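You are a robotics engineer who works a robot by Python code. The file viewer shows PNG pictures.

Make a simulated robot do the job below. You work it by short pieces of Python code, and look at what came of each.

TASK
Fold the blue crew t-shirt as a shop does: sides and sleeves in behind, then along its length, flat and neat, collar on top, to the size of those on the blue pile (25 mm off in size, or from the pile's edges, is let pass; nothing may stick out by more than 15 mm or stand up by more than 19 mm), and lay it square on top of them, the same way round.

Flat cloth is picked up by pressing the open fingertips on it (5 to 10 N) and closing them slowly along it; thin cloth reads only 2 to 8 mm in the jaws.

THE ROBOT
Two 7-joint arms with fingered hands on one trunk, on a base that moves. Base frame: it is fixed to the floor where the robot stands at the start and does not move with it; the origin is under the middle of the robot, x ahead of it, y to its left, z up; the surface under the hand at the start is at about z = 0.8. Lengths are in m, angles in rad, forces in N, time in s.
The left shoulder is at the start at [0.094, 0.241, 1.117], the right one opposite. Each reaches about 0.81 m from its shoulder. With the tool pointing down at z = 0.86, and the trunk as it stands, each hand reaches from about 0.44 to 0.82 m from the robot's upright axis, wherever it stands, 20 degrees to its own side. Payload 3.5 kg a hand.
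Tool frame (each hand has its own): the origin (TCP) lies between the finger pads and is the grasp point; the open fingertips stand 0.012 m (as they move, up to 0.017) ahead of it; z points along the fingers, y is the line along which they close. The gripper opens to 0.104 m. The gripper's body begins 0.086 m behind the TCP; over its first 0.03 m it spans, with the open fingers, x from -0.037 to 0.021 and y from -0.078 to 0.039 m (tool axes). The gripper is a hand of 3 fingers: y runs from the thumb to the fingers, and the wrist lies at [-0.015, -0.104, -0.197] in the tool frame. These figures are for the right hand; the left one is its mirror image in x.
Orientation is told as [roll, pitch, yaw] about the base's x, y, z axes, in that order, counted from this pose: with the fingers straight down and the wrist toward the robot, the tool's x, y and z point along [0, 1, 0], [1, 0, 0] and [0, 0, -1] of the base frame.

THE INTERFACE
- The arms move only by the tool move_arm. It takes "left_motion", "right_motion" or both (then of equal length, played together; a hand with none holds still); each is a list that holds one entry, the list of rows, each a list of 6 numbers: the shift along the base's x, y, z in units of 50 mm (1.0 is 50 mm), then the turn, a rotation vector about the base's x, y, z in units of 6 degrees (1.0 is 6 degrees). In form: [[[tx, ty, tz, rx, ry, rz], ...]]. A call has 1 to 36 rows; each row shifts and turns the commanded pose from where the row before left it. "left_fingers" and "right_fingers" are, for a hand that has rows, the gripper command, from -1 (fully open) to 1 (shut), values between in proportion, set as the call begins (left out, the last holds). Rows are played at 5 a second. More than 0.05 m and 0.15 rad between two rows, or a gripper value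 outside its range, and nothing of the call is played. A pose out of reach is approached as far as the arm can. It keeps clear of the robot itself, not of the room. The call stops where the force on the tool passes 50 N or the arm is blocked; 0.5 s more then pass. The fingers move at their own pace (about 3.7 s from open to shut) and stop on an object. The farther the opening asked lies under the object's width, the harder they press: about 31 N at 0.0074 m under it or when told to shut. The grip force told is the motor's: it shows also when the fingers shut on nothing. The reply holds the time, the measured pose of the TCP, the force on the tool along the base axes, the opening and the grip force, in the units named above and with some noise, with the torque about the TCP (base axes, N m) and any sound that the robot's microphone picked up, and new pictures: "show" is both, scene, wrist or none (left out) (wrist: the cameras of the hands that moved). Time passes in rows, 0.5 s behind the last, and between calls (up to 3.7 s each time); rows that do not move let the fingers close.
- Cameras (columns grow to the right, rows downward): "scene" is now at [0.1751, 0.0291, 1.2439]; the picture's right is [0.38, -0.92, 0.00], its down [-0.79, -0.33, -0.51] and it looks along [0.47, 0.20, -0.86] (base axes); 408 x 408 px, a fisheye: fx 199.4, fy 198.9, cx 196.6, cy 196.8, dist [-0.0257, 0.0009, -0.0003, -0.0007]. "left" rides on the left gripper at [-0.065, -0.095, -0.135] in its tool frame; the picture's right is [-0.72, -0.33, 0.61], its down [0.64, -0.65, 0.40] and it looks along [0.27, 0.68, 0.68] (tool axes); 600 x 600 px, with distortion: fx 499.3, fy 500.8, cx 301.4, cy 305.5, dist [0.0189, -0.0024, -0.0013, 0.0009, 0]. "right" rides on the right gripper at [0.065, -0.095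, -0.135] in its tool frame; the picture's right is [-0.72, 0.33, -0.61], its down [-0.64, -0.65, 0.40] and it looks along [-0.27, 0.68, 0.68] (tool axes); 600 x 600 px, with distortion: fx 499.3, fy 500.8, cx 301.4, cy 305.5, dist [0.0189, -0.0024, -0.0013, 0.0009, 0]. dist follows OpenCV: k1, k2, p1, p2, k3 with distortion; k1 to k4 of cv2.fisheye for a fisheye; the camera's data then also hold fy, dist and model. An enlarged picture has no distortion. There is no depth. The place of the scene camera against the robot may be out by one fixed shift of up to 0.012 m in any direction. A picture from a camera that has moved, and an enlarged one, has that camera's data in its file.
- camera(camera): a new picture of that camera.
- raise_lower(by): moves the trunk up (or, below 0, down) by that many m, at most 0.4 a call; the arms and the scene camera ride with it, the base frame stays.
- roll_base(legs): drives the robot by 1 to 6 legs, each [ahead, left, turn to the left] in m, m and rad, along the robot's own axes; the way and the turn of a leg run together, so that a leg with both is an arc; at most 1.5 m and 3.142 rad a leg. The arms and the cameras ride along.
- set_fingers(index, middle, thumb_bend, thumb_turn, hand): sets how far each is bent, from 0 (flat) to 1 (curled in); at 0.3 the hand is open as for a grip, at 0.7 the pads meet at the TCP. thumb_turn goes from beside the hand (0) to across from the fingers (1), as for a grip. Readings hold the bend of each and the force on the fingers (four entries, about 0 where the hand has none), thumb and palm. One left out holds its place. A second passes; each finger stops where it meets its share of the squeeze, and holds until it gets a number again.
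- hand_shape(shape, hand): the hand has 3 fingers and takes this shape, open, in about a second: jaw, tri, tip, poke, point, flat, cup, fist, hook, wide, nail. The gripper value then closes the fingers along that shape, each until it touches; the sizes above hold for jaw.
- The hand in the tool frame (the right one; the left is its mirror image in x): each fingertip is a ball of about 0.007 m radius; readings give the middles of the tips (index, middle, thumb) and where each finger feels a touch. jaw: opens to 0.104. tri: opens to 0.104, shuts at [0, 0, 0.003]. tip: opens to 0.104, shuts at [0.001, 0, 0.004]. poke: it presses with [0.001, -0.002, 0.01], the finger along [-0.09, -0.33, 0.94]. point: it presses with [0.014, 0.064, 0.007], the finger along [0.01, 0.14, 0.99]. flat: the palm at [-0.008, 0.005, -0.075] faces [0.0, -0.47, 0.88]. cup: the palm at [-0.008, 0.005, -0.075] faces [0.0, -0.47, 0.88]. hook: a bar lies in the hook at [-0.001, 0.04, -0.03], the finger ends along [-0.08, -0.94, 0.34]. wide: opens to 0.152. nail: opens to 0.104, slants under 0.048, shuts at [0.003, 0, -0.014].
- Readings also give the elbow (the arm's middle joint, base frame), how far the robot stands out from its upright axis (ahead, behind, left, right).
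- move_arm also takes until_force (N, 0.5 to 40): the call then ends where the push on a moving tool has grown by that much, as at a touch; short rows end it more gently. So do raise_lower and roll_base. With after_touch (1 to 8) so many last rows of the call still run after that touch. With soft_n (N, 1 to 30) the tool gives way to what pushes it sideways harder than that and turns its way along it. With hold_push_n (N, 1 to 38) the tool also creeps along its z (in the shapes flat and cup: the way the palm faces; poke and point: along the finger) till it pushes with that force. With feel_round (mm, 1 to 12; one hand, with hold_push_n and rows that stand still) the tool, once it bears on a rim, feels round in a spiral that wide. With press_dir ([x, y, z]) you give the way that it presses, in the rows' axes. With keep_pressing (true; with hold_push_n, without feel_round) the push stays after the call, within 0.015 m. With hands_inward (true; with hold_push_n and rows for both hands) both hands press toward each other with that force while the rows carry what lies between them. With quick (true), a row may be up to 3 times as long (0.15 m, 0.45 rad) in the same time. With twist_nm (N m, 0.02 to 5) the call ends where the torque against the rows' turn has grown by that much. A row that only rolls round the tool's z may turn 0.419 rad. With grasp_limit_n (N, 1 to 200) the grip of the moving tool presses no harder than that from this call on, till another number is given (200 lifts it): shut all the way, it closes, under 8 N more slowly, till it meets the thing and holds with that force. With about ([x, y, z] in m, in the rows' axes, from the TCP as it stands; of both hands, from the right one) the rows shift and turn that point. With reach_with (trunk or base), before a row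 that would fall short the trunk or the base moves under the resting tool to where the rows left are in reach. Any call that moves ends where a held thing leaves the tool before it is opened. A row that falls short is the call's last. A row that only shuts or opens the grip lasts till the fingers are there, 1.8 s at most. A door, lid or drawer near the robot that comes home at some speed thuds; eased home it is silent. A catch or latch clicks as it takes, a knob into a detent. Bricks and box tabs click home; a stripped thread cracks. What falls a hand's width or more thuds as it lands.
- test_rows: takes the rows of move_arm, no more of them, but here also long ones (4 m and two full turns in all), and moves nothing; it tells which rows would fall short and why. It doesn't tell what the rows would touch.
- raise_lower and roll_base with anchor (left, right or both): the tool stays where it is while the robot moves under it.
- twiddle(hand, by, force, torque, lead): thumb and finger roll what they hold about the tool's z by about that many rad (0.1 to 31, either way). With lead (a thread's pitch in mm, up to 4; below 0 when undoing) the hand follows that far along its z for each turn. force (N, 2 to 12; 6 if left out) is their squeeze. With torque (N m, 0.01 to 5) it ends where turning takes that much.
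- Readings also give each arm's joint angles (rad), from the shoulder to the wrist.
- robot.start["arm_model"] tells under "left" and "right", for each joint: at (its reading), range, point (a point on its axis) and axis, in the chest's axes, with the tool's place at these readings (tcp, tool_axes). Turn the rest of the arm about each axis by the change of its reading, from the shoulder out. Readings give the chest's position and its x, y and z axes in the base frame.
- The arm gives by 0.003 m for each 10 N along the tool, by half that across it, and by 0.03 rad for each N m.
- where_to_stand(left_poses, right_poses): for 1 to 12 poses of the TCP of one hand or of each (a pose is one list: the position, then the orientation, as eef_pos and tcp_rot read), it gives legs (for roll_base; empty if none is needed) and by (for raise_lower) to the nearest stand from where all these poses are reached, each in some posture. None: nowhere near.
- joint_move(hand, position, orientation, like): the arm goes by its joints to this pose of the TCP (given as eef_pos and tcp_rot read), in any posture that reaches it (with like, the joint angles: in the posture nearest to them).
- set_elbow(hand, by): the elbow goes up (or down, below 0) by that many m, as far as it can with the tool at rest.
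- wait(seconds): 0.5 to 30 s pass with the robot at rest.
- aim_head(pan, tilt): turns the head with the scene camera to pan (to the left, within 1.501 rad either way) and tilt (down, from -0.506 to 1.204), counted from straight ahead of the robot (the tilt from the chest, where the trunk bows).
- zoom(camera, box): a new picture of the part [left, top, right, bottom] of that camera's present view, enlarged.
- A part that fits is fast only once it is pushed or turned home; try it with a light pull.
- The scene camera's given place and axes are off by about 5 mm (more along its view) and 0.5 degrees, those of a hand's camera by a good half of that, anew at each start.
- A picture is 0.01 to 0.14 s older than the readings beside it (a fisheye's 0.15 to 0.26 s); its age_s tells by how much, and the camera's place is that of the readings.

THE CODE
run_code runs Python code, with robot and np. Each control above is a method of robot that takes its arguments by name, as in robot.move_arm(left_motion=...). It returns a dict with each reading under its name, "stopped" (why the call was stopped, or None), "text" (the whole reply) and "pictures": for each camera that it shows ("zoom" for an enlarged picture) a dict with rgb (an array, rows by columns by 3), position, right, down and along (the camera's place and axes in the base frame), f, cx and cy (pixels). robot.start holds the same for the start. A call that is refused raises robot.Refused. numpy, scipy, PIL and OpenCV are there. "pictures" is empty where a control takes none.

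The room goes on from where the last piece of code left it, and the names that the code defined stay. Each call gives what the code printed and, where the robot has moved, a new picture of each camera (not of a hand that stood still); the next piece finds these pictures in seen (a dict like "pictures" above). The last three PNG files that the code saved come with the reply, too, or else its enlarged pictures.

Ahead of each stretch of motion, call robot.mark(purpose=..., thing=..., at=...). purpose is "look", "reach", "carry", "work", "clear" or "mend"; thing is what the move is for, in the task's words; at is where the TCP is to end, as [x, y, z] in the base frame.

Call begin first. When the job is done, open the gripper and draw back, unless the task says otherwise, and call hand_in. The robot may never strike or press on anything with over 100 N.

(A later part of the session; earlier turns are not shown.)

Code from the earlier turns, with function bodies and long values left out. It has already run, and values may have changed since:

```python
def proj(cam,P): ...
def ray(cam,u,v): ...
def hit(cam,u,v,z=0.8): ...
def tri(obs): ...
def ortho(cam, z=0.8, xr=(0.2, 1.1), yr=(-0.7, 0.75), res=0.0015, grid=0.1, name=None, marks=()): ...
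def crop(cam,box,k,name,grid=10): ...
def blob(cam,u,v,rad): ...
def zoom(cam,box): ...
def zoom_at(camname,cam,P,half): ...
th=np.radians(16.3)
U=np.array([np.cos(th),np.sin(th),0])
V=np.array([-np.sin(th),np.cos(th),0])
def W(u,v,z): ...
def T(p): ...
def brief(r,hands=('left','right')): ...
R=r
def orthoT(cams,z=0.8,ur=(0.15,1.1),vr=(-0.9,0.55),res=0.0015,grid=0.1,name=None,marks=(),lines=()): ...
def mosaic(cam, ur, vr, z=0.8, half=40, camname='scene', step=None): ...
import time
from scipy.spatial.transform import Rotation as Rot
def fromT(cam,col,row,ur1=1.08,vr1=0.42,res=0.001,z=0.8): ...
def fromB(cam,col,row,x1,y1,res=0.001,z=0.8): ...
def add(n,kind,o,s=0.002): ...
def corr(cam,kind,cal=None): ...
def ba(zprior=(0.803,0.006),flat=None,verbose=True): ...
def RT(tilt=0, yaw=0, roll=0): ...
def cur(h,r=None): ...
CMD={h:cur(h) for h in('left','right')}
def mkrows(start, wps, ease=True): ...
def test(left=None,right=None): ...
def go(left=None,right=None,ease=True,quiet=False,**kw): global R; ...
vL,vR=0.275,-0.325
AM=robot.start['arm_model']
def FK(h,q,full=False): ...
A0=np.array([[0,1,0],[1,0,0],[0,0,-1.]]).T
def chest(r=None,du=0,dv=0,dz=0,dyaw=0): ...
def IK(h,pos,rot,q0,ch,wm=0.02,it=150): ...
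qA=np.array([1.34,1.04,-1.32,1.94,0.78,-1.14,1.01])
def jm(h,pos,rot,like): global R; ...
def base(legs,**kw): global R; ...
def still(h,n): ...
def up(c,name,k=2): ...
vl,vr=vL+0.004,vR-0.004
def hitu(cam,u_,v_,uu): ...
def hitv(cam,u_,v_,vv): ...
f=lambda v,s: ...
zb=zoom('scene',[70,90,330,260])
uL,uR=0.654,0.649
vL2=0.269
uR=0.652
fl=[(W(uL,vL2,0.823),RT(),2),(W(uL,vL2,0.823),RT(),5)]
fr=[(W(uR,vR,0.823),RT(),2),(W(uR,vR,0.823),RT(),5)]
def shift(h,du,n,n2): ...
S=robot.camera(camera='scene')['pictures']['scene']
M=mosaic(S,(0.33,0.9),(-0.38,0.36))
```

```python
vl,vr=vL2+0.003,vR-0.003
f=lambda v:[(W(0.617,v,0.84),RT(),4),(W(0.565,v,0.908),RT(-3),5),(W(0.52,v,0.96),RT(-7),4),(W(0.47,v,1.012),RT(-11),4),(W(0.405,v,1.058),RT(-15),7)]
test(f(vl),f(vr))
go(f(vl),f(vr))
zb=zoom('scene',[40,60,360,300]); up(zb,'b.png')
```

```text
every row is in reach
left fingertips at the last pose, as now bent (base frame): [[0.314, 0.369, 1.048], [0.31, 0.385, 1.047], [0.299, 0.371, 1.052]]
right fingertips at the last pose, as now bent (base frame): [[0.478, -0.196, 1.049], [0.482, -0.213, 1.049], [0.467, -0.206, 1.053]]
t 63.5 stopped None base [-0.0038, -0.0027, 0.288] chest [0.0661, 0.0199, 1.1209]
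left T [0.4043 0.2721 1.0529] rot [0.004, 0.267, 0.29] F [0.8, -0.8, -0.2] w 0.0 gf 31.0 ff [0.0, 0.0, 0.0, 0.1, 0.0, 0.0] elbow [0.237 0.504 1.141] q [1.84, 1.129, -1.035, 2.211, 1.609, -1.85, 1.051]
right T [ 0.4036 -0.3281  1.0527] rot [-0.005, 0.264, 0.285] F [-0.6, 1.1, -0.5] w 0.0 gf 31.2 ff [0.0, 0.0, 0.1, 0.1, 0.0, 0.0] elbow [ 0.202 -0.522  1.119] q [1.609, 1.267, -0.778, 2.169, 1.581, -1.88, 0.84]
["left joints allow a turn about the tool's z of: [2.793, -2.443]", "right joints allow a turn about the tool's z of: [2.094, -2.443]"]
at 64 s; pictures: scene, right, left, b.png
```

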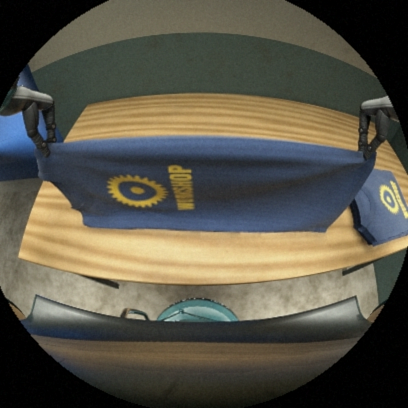

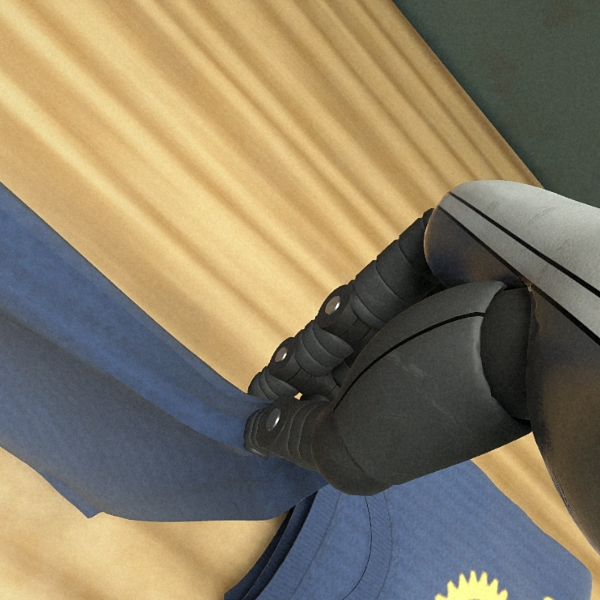

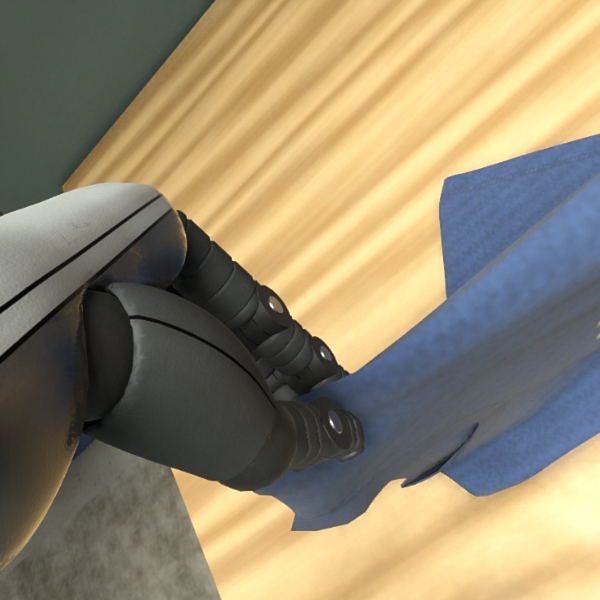

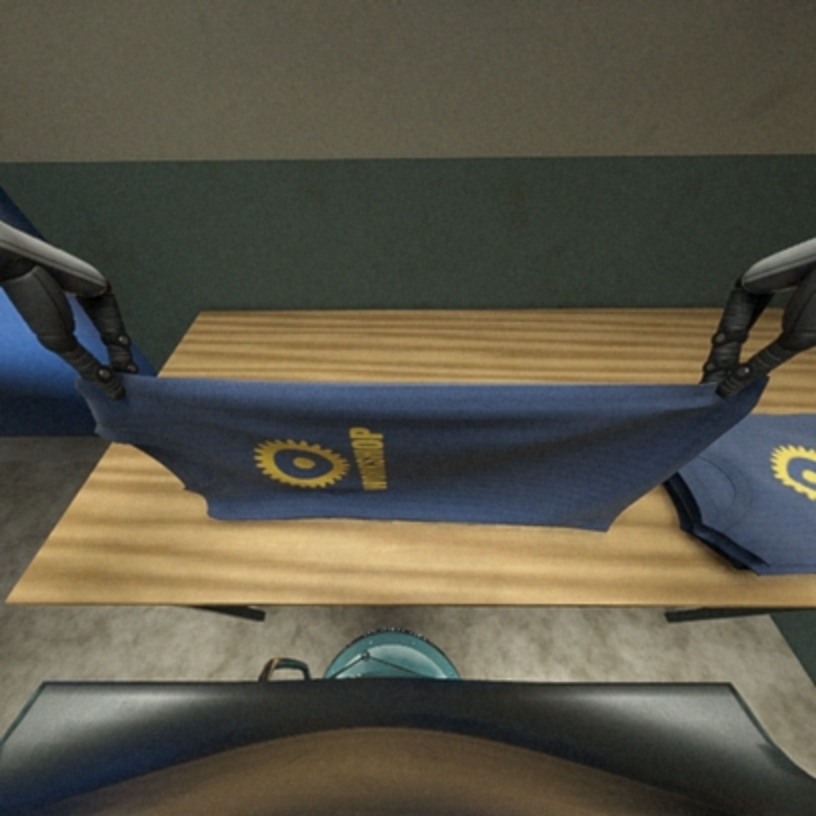

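```python
c=corr(seen['left'],'left')
print('sleeve tip',T(hit(c,443,181,0.805)).round(3),'edge',T(hit(c,599,133,0.805)).round(3),T(hit(c,446,298,0.805)).round(3),'foot',T(hit(c,480,496,0.808)).round(3),T(hit(c,599,425,0.808)).round(3))
c=corr(seen['right'],'right'); print('hem foot',T(hit(c,90,518,0.808)).round(3),T(hit(c,0,447,0.808)).round(3))
c=corr(zb,'scene')
for p in[(215,518),(300,518),(400,519),(500,523),(607,531)]: print(T(hit(c,p[0]/2,p[1]/2,0.808)).round(3))
zl=zoom('left',[330,120,600,390]); up(zl,'a.png',1.3)
```

```text
sleeve tip [0.581 0.169 0.805] edge [0.522 0.068 0.805] [0.496 0.231 0.805] foot [0.361 0.302 0.808] [0.358 0.207 0.808]
hem foot [ 0.337 -0.349  0.808] [ 0.344 -0.272  0.808]
[0.361 0.291 0.808]
[0.36  0.15  0.808]
[ 0.358 -0.015  0.808]
[ 0.351 -0.177  0.808]
[ 0.337 -0.344  0.808]
at 65 s; pictures: a.png
```

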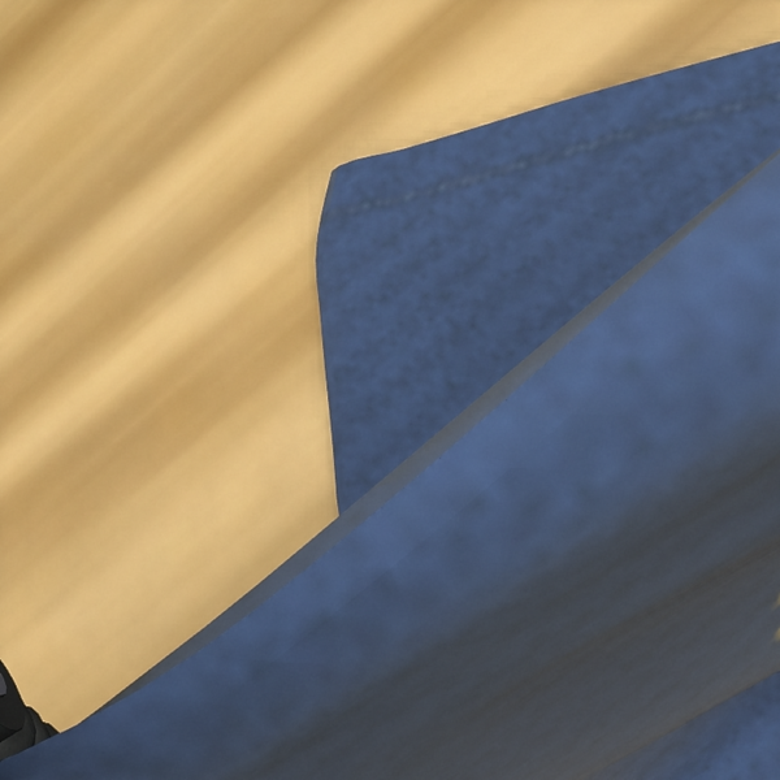

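```python
f=lambda v,e:[(W(0.455,v,1.028),RT(-17),5),(W(0.502,v,0.967),RT(-20),5),(W(0.544,v,0.903),RT(-23),5),(W(0.59,v,0.855),RT(-25),5),(W(e,v,0.828),RT(-25),6)]
test(f(vl,0.629),f(vr,0.625))
go(f(vl,0.629),f(vr,0.625))
def topview(name='a.png',z=0.81,ur=(0.25,0.8),vr=(-0.45,0.45),reg=((0.33,0.7),(-0.38,0.36)),res=0.001,**kw):
    global S,M
    S=robot.camera(camera='scene')['pictures']['scene']
    M=mosaic(S,*reg,z=z)
    orthoT([corr(c,'scene') for c in [S]+M],z=z,name=name,ur=ur,vr=vr,res=res,grid=0.05,**kw)
topview()
zb=zoom('scene',[70,100,340,260]); up(zb,'b.png')
```

```text
every row is in reach
left fingertips at the last pose, as now bent (base frame): [[0.528, 0.432, 0.818], [0.524, 0.447, 0.817], [0.515, 0.434, 0.824]]
right fingertips at the last pose, as now bent (base frame): [[0.688, -0.135, 0.818], [0.69, -0.152, 0.82], [0.68, -0.144, 0.825]]
t 70.4 stopped None base [-0.0038, -0.0027, 0.288] chest [0.0657, 0.0198, 1.122]
left T [0.6273 0.2715 0.8228] rot [0.0, 0.443, 0.286] F [0.4, -0.9, 0.8] w 0.0 gf 30.6 ff [0.0, 0.0, 0.0, 0.1, 0.0, 0.0] elbow [0.352 0.374 1.054] q [1.511, 0.543, -1.285, 0.997, 1.218, -1.384, 0.428]
right T [ 0.6238 -0.3288  0.8224] rot [0.0, 0.438, 0.284] F [-0.4, -0.2, 1.4] w 0.0 gf 31.3 ff [0.0, 0.0, 0.0, 0.0, 0.0, 0.0] elbow [ 0.338 -0.395  1.04 ] q [1.422, 0.623, -1.087, 0.979, 1.127, -1.428, 0.281]
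["left joints allow a turn about the tool's z of: [0.698, -1.047]", "right joints allow a turn about the tool's z of: [1.222, -0.524]"]
at 71 s; pictures: scene, right, left, a.png, b.png
```

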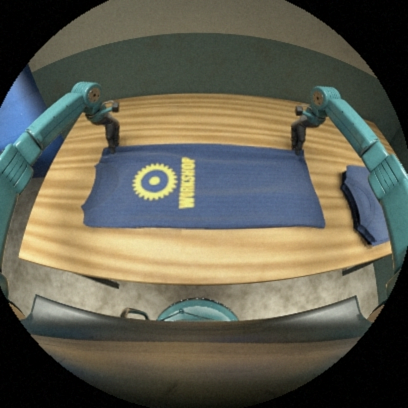

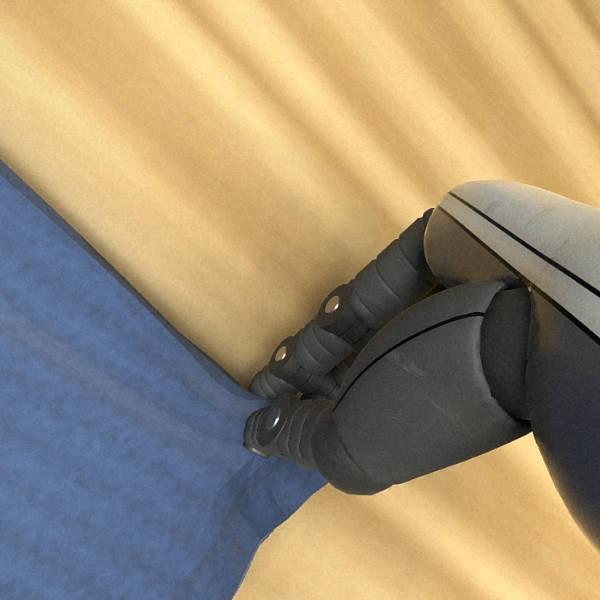

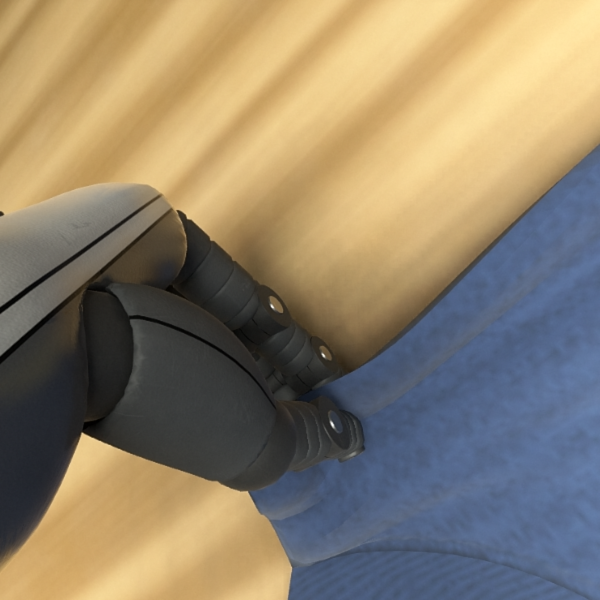

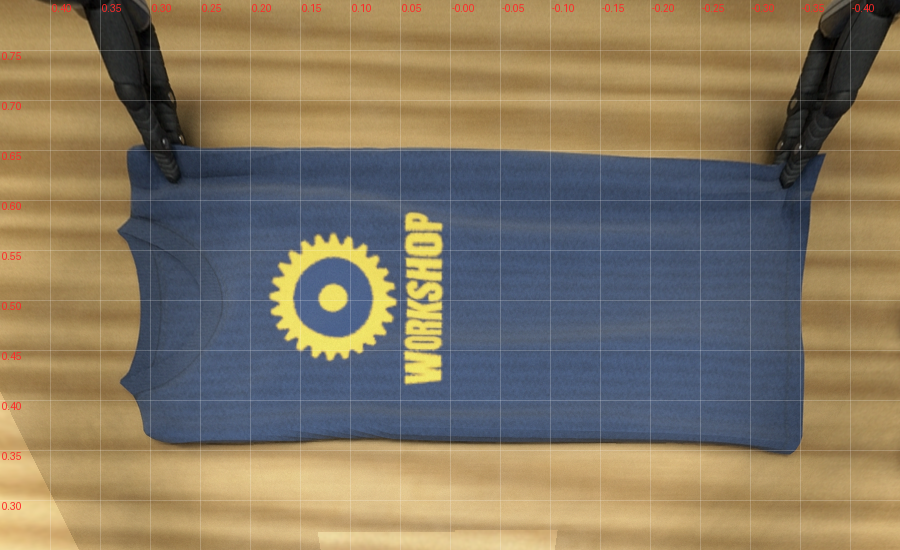

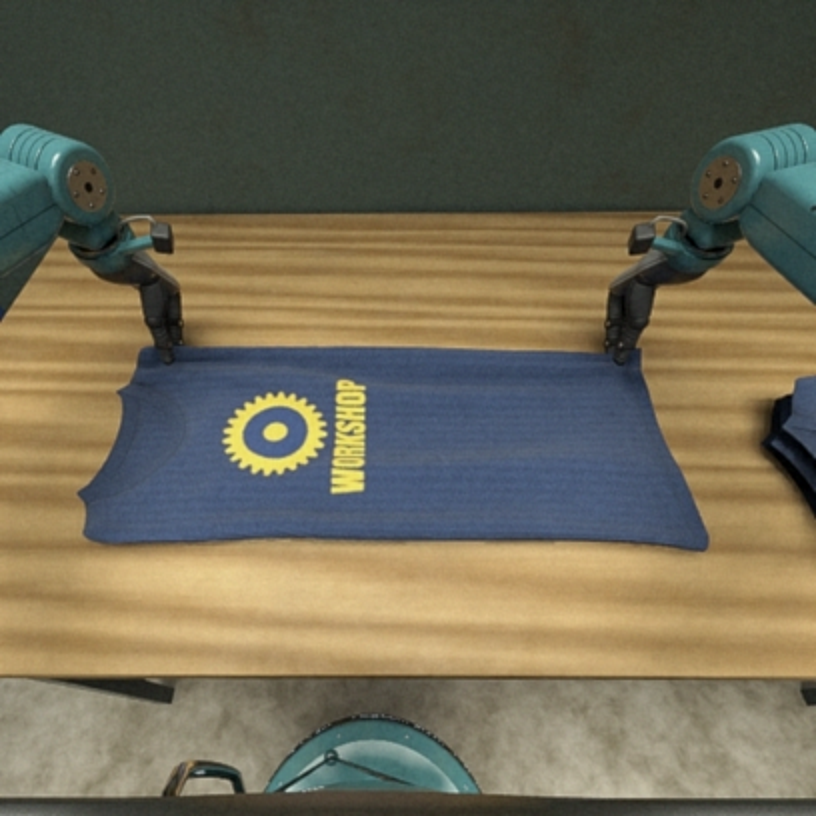

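```python
robot.mark(purpose='clear',thing='blue t-shirt, far fold',at=list(W(0.63,vL2,0.93)))
f=lambda v,s,e:[(W(e+0.002,v,0.833),RT(-25),6),(W(e+0.022,v+s*0.004,0.86),RT(-20),5),(W(e+0.015,v+s*0.004,0.93),RT(-5),6)]
test(f(vl,1,0.629),f(vr,-1,0.625))
go(f(vl,1,0.629),f(vr,-1,0.625),left_fingers=0.3,right_fingers=0.3)
topview()
zb=zoom('scene',[70,100,340,260]); up(zb,'b.png')
```

```text
every row is in reach
left fingertips at the last pose, as now bent (base frame): [[0.543, 0.44, 0.921], [0.54, 0.456, 0.92], [0.528, 0.442, 0.922]]
right fingertips at the last pose, as now bent (base frame): [[0.705, -0.134, 0.921], [0.707, -0.152, 0.921], [0.695, -0.142, 0.923]]
t 75.0 stopped None base [-0.0038, -0.0027, 0.288] chest [0.0661, 0.0199, 1.121]
left T [0.6433 0.2757 0.925 ] rot [0.002, 0.094, 0.288] F [0.5, -0.2, -0.5] w 0.0371 gf 0.2 ff [0.1, 0.0, 0.0, 0.0, 0.0, 0.0] elbow [0.321 0.431 1.085] q [1.602, 0.768, -1.244, 1.449, 1.084, -1.314, 0.656]
right T [ 0.6392 -0.333   0.9248] rot [-0.005, 0.089, 0.281] F [-0.2, -0.2, 0.3] w 0.0367 gf 0.0 ff [0.1, 0.0, 0.1, 0.0, 0.1, 0.1] elbow [ 0.302 -0.45   1.063] q [1.457, 0.85, -1.014, 1.431, 1.047, -1.351, 0.485]
["left joints allow a turn about the tool's z of: [1.222, -1.571]", "right joints allow a turn about the tool's z of: [1.745, -1.222]"]
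at 75 s; pictures: scene, right, left, a.png, b.png
```

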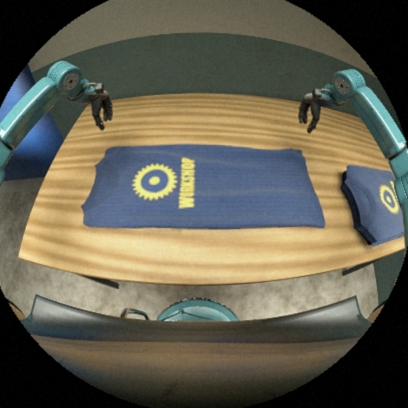

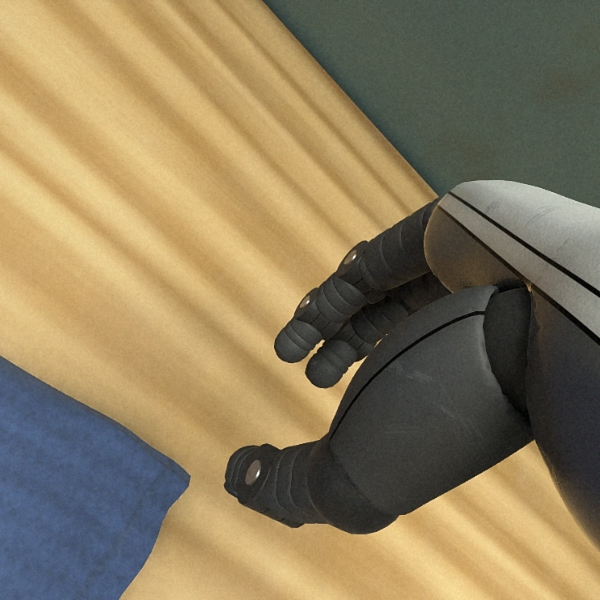

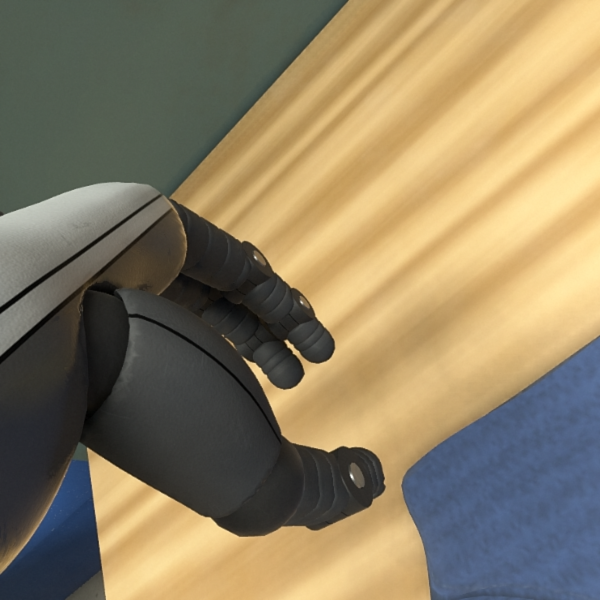

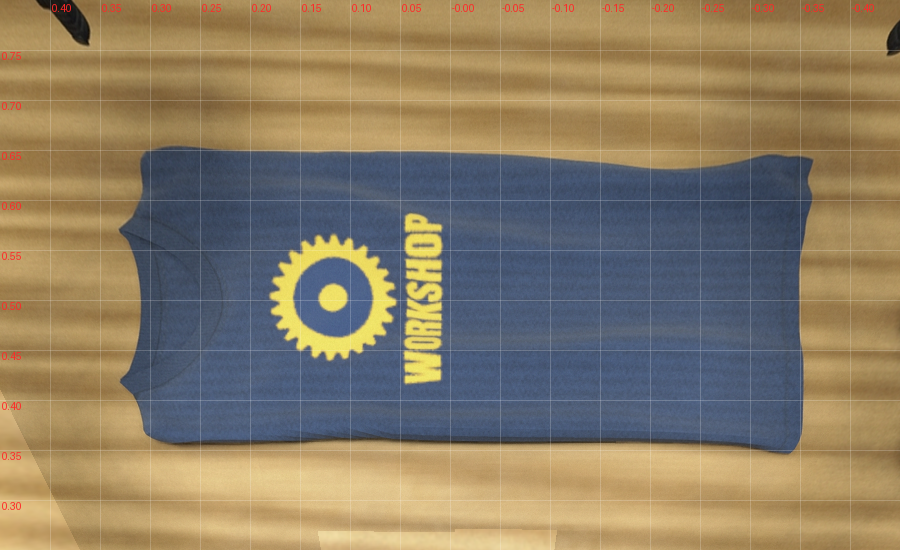

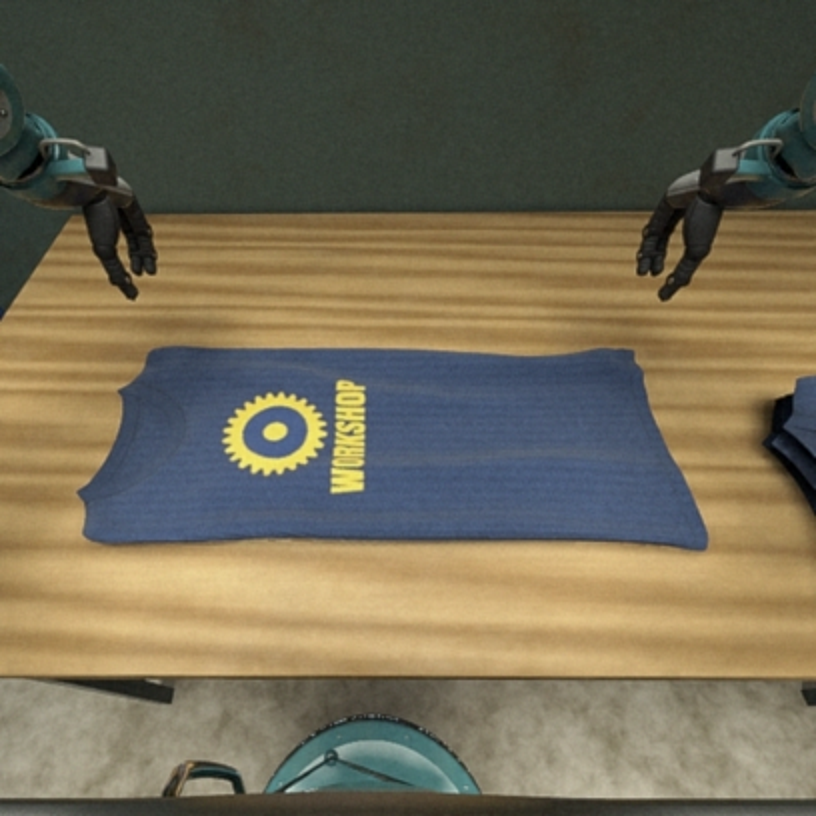

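```python
Sstrip=[S]+M
zc=zoom('scene',[275,135,330,190]); up(zc,'a.png')
zd=zoom('right',[0,380,220,600]); up(zd,'b.png',1.2)
def rodr(a,t):
    K=np.zeros(a.shape[:-1]+(3,3)); K[...,0,1]=-a[...,2];K[...,0,2]=a[...,1];K[...,1,0]=a[...,2];K[...,1,2]=-a[...,0];K[...,2,0]=-a[...,1];K[...,2,1]=a[...,0]
    return np.eye(3)+np.sin(t)[:,None,None]*K+(1-np.cos(t))[:,None,None]*(K@K)
def FKb(h,q):
    m=AM[h]; n=len(q); Rm=np.tile(np.eye(3),(n,1,1)); t=np.zeros((n,3)); pts=[];axs=[]
    for i in range(7):
        a0=np.array(m['axis'][i]); a0/=np.linalg.norm(a0)
        p=Rm@np.array(m['point'][i])+t; a=Rm@a0; pts.append(p); axs.append(a)
        Ri=rodr(a,q[:,i]-m['at'][i]); Rm=Ri@Rm; t=np.einsum('nij,nj->ni',Ri,t-p)+p
    return Rm@np.array(m['tcp'])+t,Rm@np.array(m['tool_axes']).T,np.stack(pts,1),np.stack(axs,1)
def IKb(h,p_,A_,q,it=40,wm=0.2):
    rg=np.array(AM[h]['range']); mid=rg.mean(1); hw=(rg[:,1]-rg[:,0])/2; q=q.copy()
    for k in range(it):
        p,A,pts,axs=FKb(h,q); e=np.c_[p_-p,0.3*Rot.from_matrix(A_@A.transpose(0,2,1)).as_rotvec()]
        J=np.concatenate([np.cross(axs,p[:,None]-pts),0.3*axs],2).transpose(0,2,1); Jt=J.transpose(0,2,1)
        Ji=Jt@np.linalg.inv(J@Jt+2e-4*np.eye(6)); g=-((q-mid)/hw)**5*wm*(k<it-8)
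        dq=np.einsum('nij,nj->ni',Ji,e)+np.einsum('nij,nj->ni',np.eye(7)-Ji@J,g); dq*=np.minimum(1,0.3/np.abs(dq).max(1))[:,None]
        q=np.clip(q+dq,rg[:,0]+.02,rg[:,1]-.02)
    p,A,pts,axs=FKb(h,q); err=np.linalg.norm(np.c_[p_-p,0.3*Rot.from_matrix(A_@A.transpose(0,2,1)).as_rotvec()],axis=1)
    return q,err,np.minimum(q-rg[:,0],rg[:,1]-q).min(1),pts
C0=Rot.from_euler('y',0.207).as_matrix()
def chests(B):
    # B rows: u,v,heading(deg rel. table),dz
    Rz=Rot.from_euler('z',(th+np.radians(B[:,2]))[:,None]).as_matrix()
    c=B[:,:1]*U+B[:,1:2]*V+Rz@np.array([0.074,0,1.121]); c[:,2]+=B[:,3]
    return c,Rz@C0
def pathok(h,B,poses,q0,full=False):
    c,C=chests(B); q=np.tile(q0,(len(B),1)) if np.ndim(q0)==1 else q0; worst=np.full(len(B),9.); Q=[];PTS=[]
    for i,(p,r) in enumerate(poses):
        p_=np.einsum('nji,nj->ni',C,p-c); A_=C.transpose(0,2,1)@(r.as_matrix()@A0)
        q,e,m,pts=IKb(h,p_,A_,q,it=50 if i==0 else 22); worst=np.minimum(worst,np.where(e<1.5e-3,np.minimum(m,q[:,3]-0.35),-e*10)); Q.append(q);PTS.append(pts)
    return (worst,np.stack(Q,1),np.stack(PTS,1)) if full else worst
import itertools
B=np.array(list(itertools.product([-0.02,-0.07,-0.12,-0.18],np.arange(-1.3,-0.2,0.075),[-45,-30,-15,0,15,30,45,60],[0,0.12])))
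t0=time.time(); RES={}
for h in('left','right'):
  for pos,uu in(('near',0.30),('far',0.53)):
    for yaw in(90,-90):
        s=np.sign(yaw); poses=[(W(uu,-0.43,1.21),RT(0,yaw)),(W(uu,-0.55,1.10),RT(5*s,yaw)),(W(uu,-0.68,0.97),RT(12*s,yaw)),(W(uu,-0.81,0.87),RT(20*s,yaw))]
        RES[h,pos,yaw]=pathok(h,B,poses,qA)
print(time.time()-t0)
for (pl,pr) in(('near','far'),('far','near')):
  for yl in(90,-90):
    for yr in(90,-90):
        w=np.minimum(RES['left',pl,yl],RES['right',pr,yr]); i=np.argsort(-w)[:3]
        print('L',pl,yl,'R',pr,yr,[(B[k].round(2).tolist(),round(w[k],2)) for k in i])
```

```text
6.742335319519043
L near 90 R far 90 [([-0.02, -1.08, 60.0, 0.12], np.float64(-0.92)), ([-0.02, -0.93, 30.0, 0.12], np.float64(-1.03)), ([-0.02, -1.0, 45.0, 0.12], np.float64(-1.04))]
L near 90 R far -90 [([-0.02, -0.85, 30.0, 0.12], np.float64(-2.0)), ([-0.07, -1.0, 45.0, 0.12], np.float64(-2.6)), ([-0.12, -1.0, 45.0, 0.12], np.float64(-2.64))]
L near -90 R far 90 [([-0.02, -0.78, 30.0, 0.12], np.float64(0.03)), ([-0.02, -0.7, 15.0, 0.12], np.float64(-0.05)), ([-0.02, -0.85, 30.0, 0.12], np.float64(-0.4))]
L near -90 R far -90 [([-0.02, -0.63, 15.0, 0.12], np.float64(-1.4)), ([-0.02, -0.7, 30.0, 0.12], np.float64(-1.55)), ([-0.07, -0.63, 15.0, 0.12], np.float64(-1.66))]
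L far 90 R near 90 [([-0.02, -0.48, -45.0, 0.12], np.float64(-1.1)), ([-0.02, -0.55, -30.0, 0.0], np.float64(-1.14)), ([-0.02, -0.55, -30.0, 0.12], np.float64(-1.25))]
L far 90 R near -90 [([-0.02, -0.4, -45.0, 0.12], np.float64(-1.64)), ([-0.02, -0.48, -30.0, 0.12], np.float64(-1.85)), ([-0.02, -0.4, -45.0, 0.0], np.float64(-2.04))]
L far -90 R near 90 [([-0.02, -0.48, -30.0, 0.0], np.float64(-0.08)), ([-0.02, -0.4, -45.0, 0.0], np.float64(-0.09)), ([-0.02, -0.63, -15.0, 0.12], np.float64(-0.12))]
L far -90 R near -90 [([-0.02, -0.4, -30.0, 0.12], np.float64(-0.78)), ([-0.02, -0.33, -45.0, 0.12], np.float64(-0.81)), ([-0.02, -0.33, -45.0, 0.0], np.float64(-0.9))]
at 75 s; pictures: a.png, b.png
```

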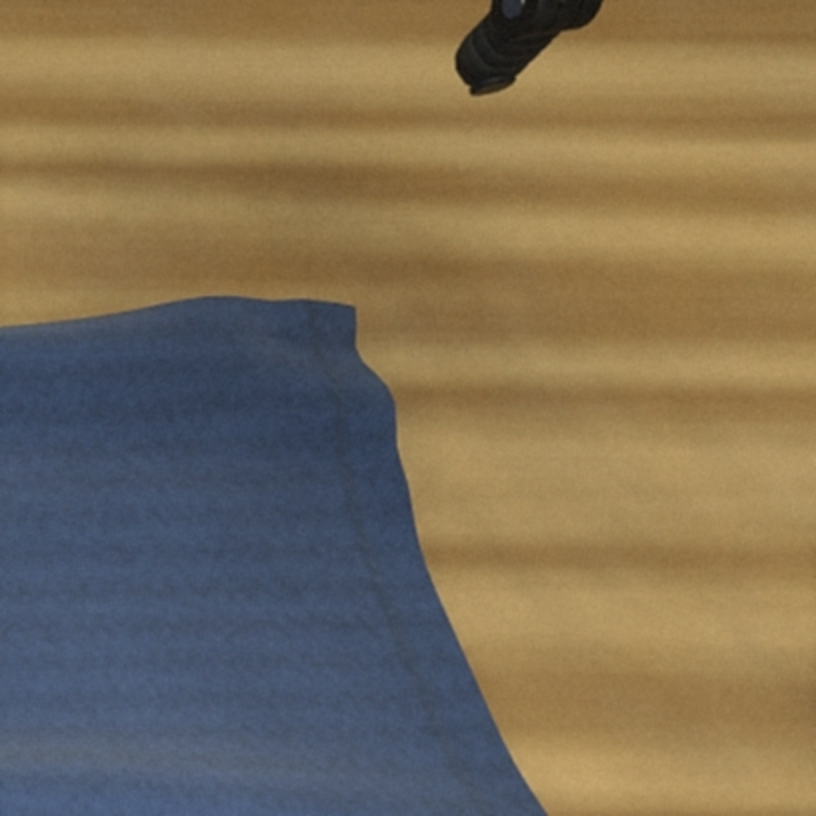

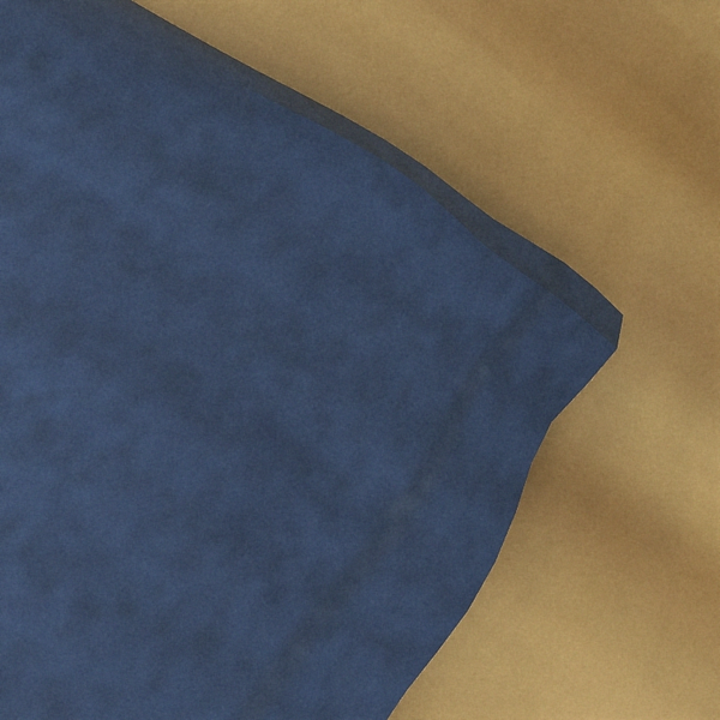

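```python
p,e=tri([(corr(zc,'scene'),355/2,307/2),(corr(zd,'right'),622/1.2,315/1.2)]); print('corner',T(p).round(3),e)
def RO(yaw,al=0,be=0): return Rot.from_rotvec(-V*np.radians(be))*Rot.from_rotvec(U*np.radians(al))*RT(0,yaw)
B=np.array(list(itertools.product([-0.01,-0.05,-0.10],np.arange(-1.0,-0.3,0.04),[-40,-30,-20,-10,0,10,20,30,40],[0,0.06,0.12,0.18])))
RES={}
for h,yaw in(('left',-90),('right',90)):
  for pos,uu in(('near',0.30),('far',0.533)):
    best=None
    for a0,b0,b1 in ([(0,0,0),(-20,0,0),(0,-15,-8),(20,0,0)] if pos=='near' else [(0,20,8),(20,20,8),(-15,20,8),(0,0,0)]):
        poses=[(W(uu,-0.43,1.20),RO(yaw,a0,b0)),(W(uu,-0.55,1.09),RO(yaw,a0*.67+6,b0*.67+b1*.33)),(W(uu,-0.68,0.965),RO(yaw,a0*.33+12,b0*.33+b1*.67)),(W(uu,-0.81,0.87),RO(yaw,18,b1))]
        RES[h,pos,(a0,b0,b1)]=pathok(h,B,poses,qA)
def bestof(h,pos):
    ks=[k for k in RES if k[:2]==(h,pos)]; A=np.array([RES[k] for k in ks]); return A.max(0),[ks[i][2] for i in A.argmax(0)]
for (pl,pr) in(('near','far'),('far','near')):
    a,ka=bestof('left',pl); b,kb=bestof('right',pr); w=np.minimum(a,b)
    print('L',pl,'R',pr,(w>0).sum())
    for k in np.argsort(-w)[:10]: print('  ',B[k].round(2).tolist(),a[k].round(2),b[k].round(2),ka[k],kb[k])
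```

```text
corner [ 0.632 -0.355  0.818] [0.0021624057639309598, 0.0021624057639311562]
L near R far 129
   [-0.01, -0.8, 20.0, 0.18] 0.35 0.39 (-20, 0, 0) (20, 20, 8)
   [-0.01, -0.88, 30.0, 0.18] 0.31 0.39 (20, 0, 0) (20, 20, 8)
   [-0.05, -0.88, 30.0, 0.18] 0.3 0.32 (20, 0, 0) (20, 20, 8)
   [-0.05, -0.8, 20.0, 0.18] 0.29 0.33 (-20, 0, 0) (20, 20, 8)
   [-0.01, -0.8, 20.0, 0.12] 0.29 0.36 (0, 0, 0) (20, 20, 8)
   [-0.05, -0.8, 20.0, 0.12] 0.28 0.29 (0, 0, 0) (20, 20, 8)
   [-0.01, -0.84, 30.0, 0.18] 0.28 0.55 (0, 0, 0) (20, 20, 8)
   [-0.01, -0.92, 40.0, 0.18] 0.26 0.56 (20, 0, 0) (20, 20, 8)
   [-0.01, -0.84, 30.0, 0.12] 0.26 0.52 (20, 0, 0) (20, 20, 8)
   [-0.01, -0.72, 10.0, 0.12] 0.25 0.35 (0, -15, -8) (20, 20, 8)
L far R near 98
   [-0.01, -0.48, -30.0, 0.06] 0.31 0.29 (0, 20, 8) (20, 0, 0)
   [-0.01, -0.56, -20.0, 0.12] 0.28 0.29 (20, 20, 8) (20, 0, 0)
   [-0.01, -0.56, -20.0, 0.06] 0.34 0.27 (0, 20, 8) (20, 0, 0)
   [-0.01, -0.48, -30.0, 0.0] 0.35 0.25 (0, 20, 8) (20, 0, 0)
   [-0.01, -0.52, -30.0, 0.18] 0.31 0.24 (-15, 20, 8) (20, 0, 0)
   [-0.01, -0.64, -10.0, 0.12] 0.3 0.24 (20, 20, 8) (20, 0, 0)
   [-0.01, -0.44, -40.0, 0.12] 0.27 0.23 (0, 20, 8) (20, 0, 0)
   [-0.01, -0.56, -20.0, 0.0] 0.36 0.23 (0, 20, 8) (20, 0, 0)
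   [-0.01, -0.52, -30.0, 0.12] 0.35 0.22 (0, 20, 8) (20, 0, 0)
   [-0.01, -0.64, -10.0, 0.18] 0.2 0.24 (20, 20, 8) (20, 0, 0)
at 75 s; pictures: none, as the robot has not moved
```

```python
B=np.array(list(itertools.product([-0.01,-0.05,-0.09],np.arange(-1.0,-0.45,0.03),[0,10,20,30,40],[0])))
RES={}
for h,yaw,pos,uu in(('left',-90,'near',0.30),('right',90,'far',0.533)):
    for a0,b0,a1,b1 in ([(0,0,18,0),(-20,0,18,0),(0,-15,18,-8),(20,0,18,0),(0,15,18,0),(-20,15,18,0),(0,-15,12,-15)] if pos=='near' else [(20,20,20,8),(35,20,20,8),(35,30,20,8),(25,30,20,0),(35,10,20,0)]):
        poses=[(W(uu,-0.44,1.19),RO(yaw,a0,b0)),(W(uu,-0.55,1.09),RO(yaw,a0*.67+a1*.33,b0*.67+b1*.33)),(W(uu,-0.68,0.965),RO(yaw,a0*.33+a1*.67,b0*.33+b1*.67)),(W(uu,-0.81,0.87),RO(yaw,a1,b1))]
        RES[h,pos,(a0,b0,a1,b1)]=pathok(h,B,poses,qA)
a,ka=bestof('left','near'); b,kb=bestof('right','far'); w=np.minimum(a,b); print('lay',(w>0).sum())
for k in np.argsort(-w)[:14]: print('  ',B[k].round(2).tolist(),a[k].round(2),b[k].round(2),ka[k],kb[k])
B=np.array(list(itertools.product([-0.0,-0.04],np.arange(-0.35,0.2,0.03),[0,10,20,30,40],[0])))
RES={}
for h,yaw,pos,uu in(('left',-90,'near',0.383),('right',90,'far',0.615)):
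    for a0,b0 in ([(0,0),(-20,0),(20,0),(0,15)] if pos=='near' else [(20,20),(35,20),(35,30)]):
        poses=[(W(uu,-0.045,0.82),RO(yaw,0,0)),(W(uu,0.04,0.93),RO(yaw,a0*.33,b0*.33)),(W(uu-0.01,0.13,1.05),RO(yaw,a0*.67,b0*.67)),(W(uu-0.06,0.2,1.19),RO(yaw,a0,b0))]
        RES[h,pos,(a0,b0)]=pathok(h,B,poses,qA)
a,ka=bestof('left','near'); b,kb=bestof('right','far'); w=np.minimum(a,b); print('pick',(w>0).sum())
for k in np.argsort(-w)[:14]: print('  ',B[k].round(2).tolist(),a[k].round(2),b[k].round(2),ka[k],kb[k])
```

```text
lay 60
   [-0.01, -0.79, 20.0, 0.0] 0.28 0.5 (-20, 15, 18, 0) (35, 30, 20, 8)
   [-0.05, -0.73, 10.0, 0.0] 0.27 0.33 (-20, 0, 18, 0) (35, 30, 20, 8)
   [-0.01, -0.73, 10.0, 0.0] 0.27 0.41 (-20, 0, 18, 0) (35, 30, 20, 8)
   [-0.05, -0.79, 20.0, 0.0] 0.26 0.44 (-20, 15, 18, 0) (35, 30, 20, 8)
   [-0.01, -0.64, 0.0, 0.0] 0.25 0.4 (0, -15, 12, -15) (35, 30, 20, 8)
   [-0.01, -0.67, 0.0, 0.0] 0.23 0.32 (0, 0, 18, 0) (35, 30, 20, 8)
   [-0.01, -0.76, 10.0, 0.0] 0.23 0.31 (-20, 0, 18, 0) (35, 30, 20, 8)
   [-0.05, -0.82, 20.0, 0.0] 0.22 0.32 (0, 15, 18, 0) (35, 30, 20, 8)
   [-0.09, -0.79, 20.0, 0.0] 0.22 0.34 (0, 15, 18, 0) (35, 30, 20, 8)
   [-0.01, -0.82, 20.0, 0.0] 0.22 0.39 (0, 15, 18, 0) (35, 30, 20, 8)
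   [-0.05, -0.64, 0.0, 0.0] 0.22 0.31 (0, -15, 12, -15) (35, 30, 20, 8)
   [-0.05, -0.67, 0.0, 0.0] 0.29 0.21 (-20, 0, 18, 0) (35, 30, 20, 8)
   [-0.05, -0.76, 10.0, 0.0] 0.31 0.21 (-20, 15, 18, 0) (35, 30, 20, 8)
   [-0.01, -0.7, 0.0, 0.0] 0.2 0.22 (0, 0, 18, 0) (35, 30, 20, 8)
pick 86
   [-0.0, 0.01, 10.0, 0.0] 0.47 0.65 (-20, 0) (35, 30)
   [-0.04, 0.01, 10.0, 0.0] 0.47 0.54 (-20, 0) (35, 20)
   [-0.0, 0.04, 10.0, 0.0] 0.46 0.73 (-20, 0) (35, 30)
   [-0.0, -0.02, 10.0, 0.0] 0.45 0.57 (-20, 0) (35, 30)
   [-0.0, -0.02, 20.0, 0.0] 0.42 0.85 (-20, 0) (35, 30)
   [-0.04, -0.02, 10.0, 0.0] 0.42 0.49 (-20, 0) (35, 30)
   [-0.04, 0.04, 10.0, 0.0] 0.41 0.56 (-20, 0) (20, 20)
   [-0.0, 0.1, 0.0, 0.0] 0.41 0.57 (0, 0) (35, 30)
   [-0.0, -0.05, 10.0, 0.0] 0.4 0.48 (-20, 0) (35, 30)
   [-0.0, -0.05, 20.0, 0.0] 0.4 0.76 (0, 15) (35, 30)
   [-0.0, 0.13, 0.0, 0.0] 0.39 0.55 (0, 0) (20, 20)
   [-0.04, -0.05, 20.0, 0.0] 0.39 0.71 (0, 15) (35, 30)
   [-0.0, 0.07, 0.0, 0.0] 0.38 0.53 (0, 0) (35, 30)
   [-0.04, -0.05, 10.0, 0.0] 0.37 0.41 (0, 15) (35, 30)
at 75 s; pictures: none, as the robot has not moved
```

```python
def basenow(): 
    c=np.array(R['chest position']); C=np.array(R['chest axes']).T; hd=np.arctan2(-C[0,1],C[1,1]); b=c-0.074*np.array([np.cos(hd),np.sin(hd),0]); b[2]=0
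    return b,hd
def rel(pose,stand):
    # pose as it would lie against the robot at 'stand', moved to the present base
    b,hd=basenow(); Rz=Rot.from_euler('z',hd-(th+np.radians(stand[2])))
    return b+Rz.apply(pose[0]-W(stand[0],stand[1],0)),Rz*pose[1]
def rows_from(start,poses):
    rows=[];p,r=start
    for q,s in poses:
        rows.append([float(x) for x in np.r_[(q-p)/0.05,(s*r.inv()).as_rotvec()/np.radians(6)]]); p,r=q,s
    return rows
def tst(L,Rr):
    t=robot.test_rows(left_motion=[rows_from(CMD['left'],L)],right_motion=[rows_from(CMD['right'],Rr)])
    return ' | '.join(l[:170] for l in t['text'].split('\n') if 'fingertips' not in l)
un,uf,vg=0.383,0.615,-0.045
pickL=[(W(0.52,0.12,0.93),RO(-45)),(W(un,vg,0.88),RO(-90)),(W(un,vg,0.82),RO(-90)),(W(un,0.03,0.93),RO(-90,-5)),(W(un-.01,0.11,1.05),RO(-90,-10)),(W(un-.03,0.17,1.19),RO(-90,-15))]
pickR=[(W(0.63,-0.2,0.93),RO(45)),(W(uf,vg,0.88),RO(90)),(W(uf,vg,0.82),RO(90)),(W(uf,0.03,0.93),RO(90,10,8)),(W(uf-.01,0.11,1.05),RO(90,22,17)),(W(uf-.03,0.17,1.19),RO(90,33,27))]
print('pick',tst(pickL,pickR))
for stand in[(-0.05,-0.64,0),(-0.05,-0.67,0),(-0.09,-0.66,0),(-0.05,-0.73,10),(-0.05,-0.70,10),(-0.05,-0.79,20),(-0.05,-0.76,20)]:
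    lL=[(W(0.30,-0.44,1.19),RO(-90,-15,0)),(W(0.30,-0.55,1.09),RO(-90,-4)),(W(0.30,-0.68,0.965),RO(-90,7)),(W(0.30,-0.81,0.87),RO(-90,18)),(W(0.30,-0.83,0.92),RO(-90,10))]
    lR=[(W(0.533,-0.44,1.19),RO(90,33,27)),(W(0.533,-0.55,1.09),RO(90,29,19)),(W(0.533,-0.68,0.965),RO(90,24,10)),(W(0.533,-0.81,0.87),RO(90,20,3)),(W(0.533,-0.83,0.92),RO(90,15,3))]
    print(stand,tst(pickL+[rel(p,stand) for p in lL],pickR+[rel(p,stand) for p in lR]))
```

```text
pick every row is in reach
(-0.05, -0.64, 0) every row is in reach
(-0.05, -0.67, 0) every row is in reach
(-0.09, -0.66, 0) every row is in reach
(-0.05, -0.73, 10) every row is in reach
(-0.05, -0.7, 10) every row is in reach
(-0.05, -0.79, 20) every row is in reach
(-0.05, -0.76, 20) every row is in reach
at 75 s; pictures: scene
```

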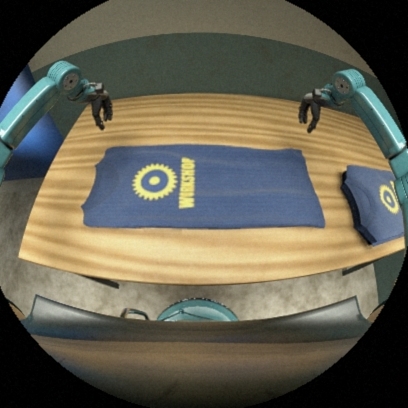

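```python
un,uf,vg=0.380,0.612,-0.037
robot.mark(purpose='reach',thing='blue t-shirt, cross fold line',at=list(W(un,vg,0.818)))
fl=[(W(un+0.01,vg+0.015,0.885),RO(-86),19),(W(un,vg,0.838),RO(-90),7)]
fr=[(W(uf,vg-0.015,0.885),RO(86),19),(W(uf,vg,0.838),RO(90),7)]
test(fl,fr)
go(fl,fr,left_fingers=-0.15,right_fingers=-0.15)
orthoT([corr(seen['left'],'left')],z=0.812,name='a.png',ur=(0.25,0.75),vr=(-0.45,0.2),res=0.001,grid=0.05,marks=[(un,vg)])
orthoT([corr(seen['right'],'right')],z=0.812,name='b.png',ur=(0.25,0.8),vr=(-0.2,0.45),res=0.001,grid=0.05,marks=[(uf,vg)])
```

```text
every row is in reach
left fingertips at the last pose, as now bent (base frame): [[0.375, 0.045, 0.829], [0.392, 0.049, 0.829], [0.367, 0.096, 0.83]]
right fingertips at the last pose, as now bent (base frame): [[0.584, 0.157, 0.829], [0.6, 0.163, 0.829], [0.604, 0.11, 0.83]]
t 80.7 stopped None base [-0.0038, -0.0027, 0.288] chest [0.0663, 0.0199, 1.1206]
left T [ 0.3793 -0.0365  0.8332] rot [0.004, 0.007, -1.281] F [0.3, -0.5, 0.0] w 0.0586 gf 0.1 ff [0.0, 0.0, 0.0, 0.0, 0.0, 0.1] elbow [0.351 0.342 1.007] q [1.37, 0.431, -1.424, 2.002, 1.25, -1.056, -0.054]
right T [ 0.6112 -0.0381  0.833 ] rot [0.0, 0.003, 1.857] F [0.4, 0.1, 0.3] w 0.0582 gf 0.0 ff [0.0, 0.1, 0.0, 0.0, 0.1, 0.0] elbow [ 0.376 -0.267  1.023] q [1.414, 0.175, -1.035, 0.848, 1.546, -1.325, -1.066]
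["left joints allow a turn about the tool's z of: [3.142, -2.618]", "right joints allow a turn about the tool's z of: [2.967, -0.175]"]
at 81 s; pictures: scene, right, left, a.png, b.png
```

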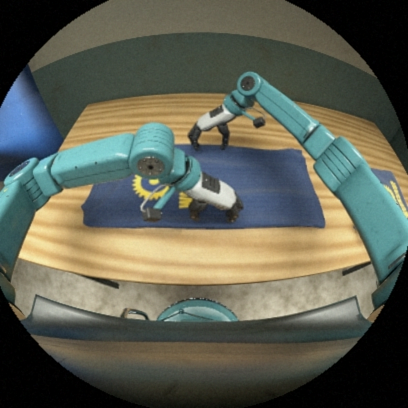

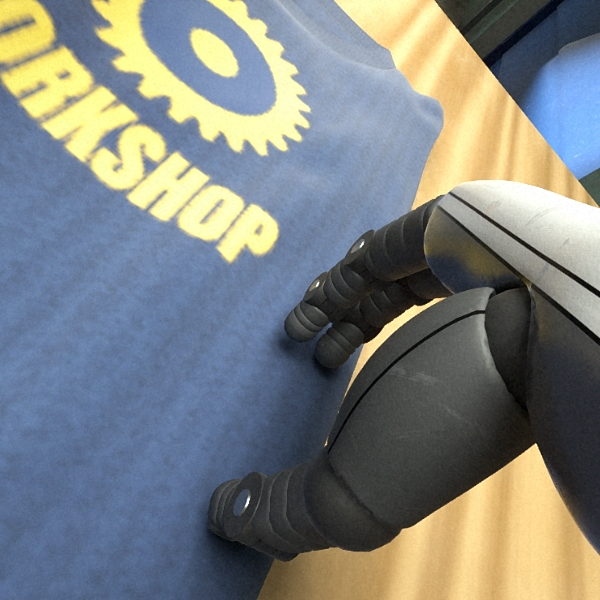

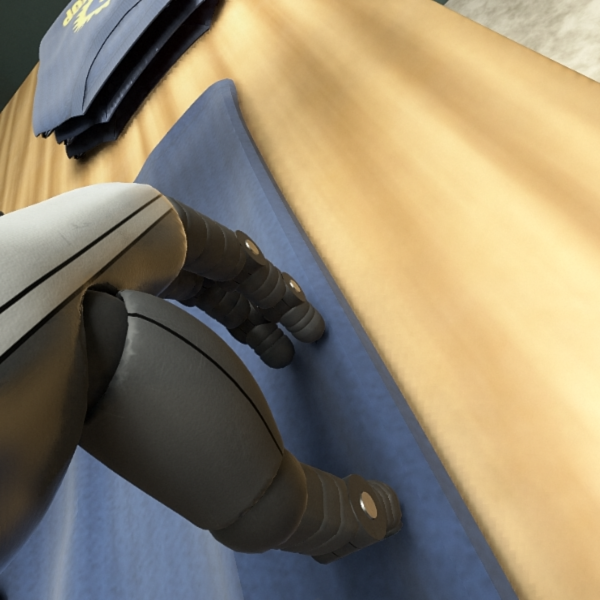

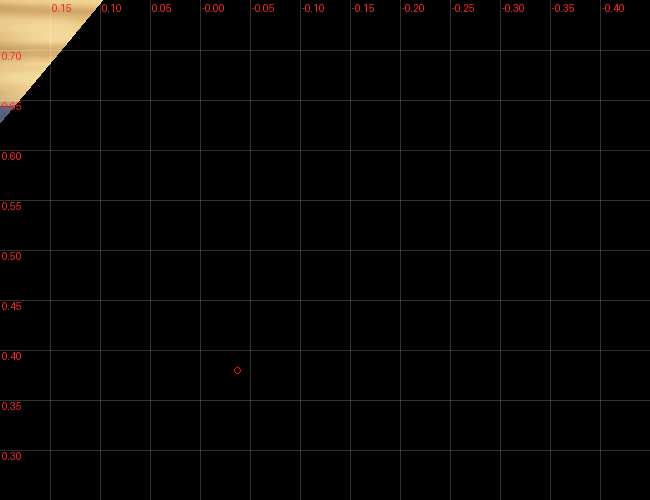

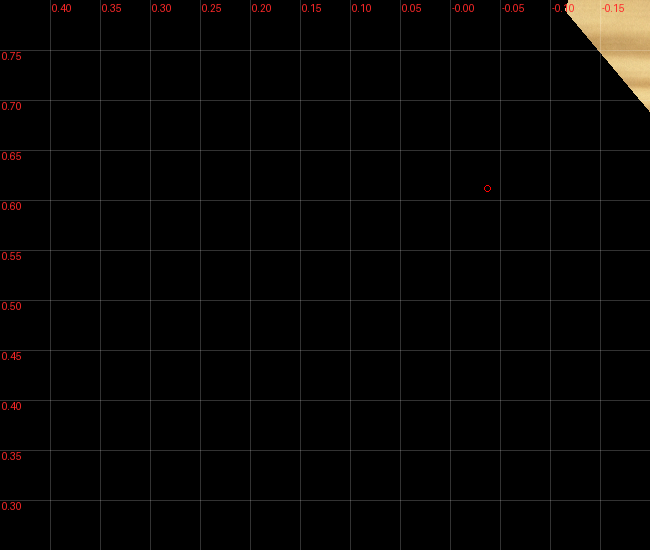

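```python
L5=seen['left'];R5=seen['right']
def tips(h):
    p,r=cur(h); A=r.as_matrix()@A0; return [T(p+A@np.array(t)) for t in R[h+'_fingertips']]
print(np.round(tips('left'),4),np.round(tips('right'),4))
orthoT([corr(L5,'left')],z=0.812,name='a.png',ur=(0.25,0.75),vr=(-0.45,0.2),res=0.001,grid=0.05,marks=tips('left'))
orthoT([corr(R5,'right')],z=0.815,name='b.png',ur=(0.3,0.75),vr=(-0.15,0.45),res=0.001,grid=0.05,marks=tips('right'))
zl=zoom('left',[20,0,240,220]); up(zl,'c.png',1.4)
```

```text
[[ 0.3741 -0.0728  0.829 ]
 [ 0.3908 -0.0726  0.829 ]
 [ 0.3801  0.0018  0.8311]] [[ 0.6046 -0.0023  0.8287]
 [ 0.6215 -0.0011  0.8288]
 [ 0.6114 -0.0768  0.8305]]
at 81 s; pictures: a.png, b.png, c.png
```

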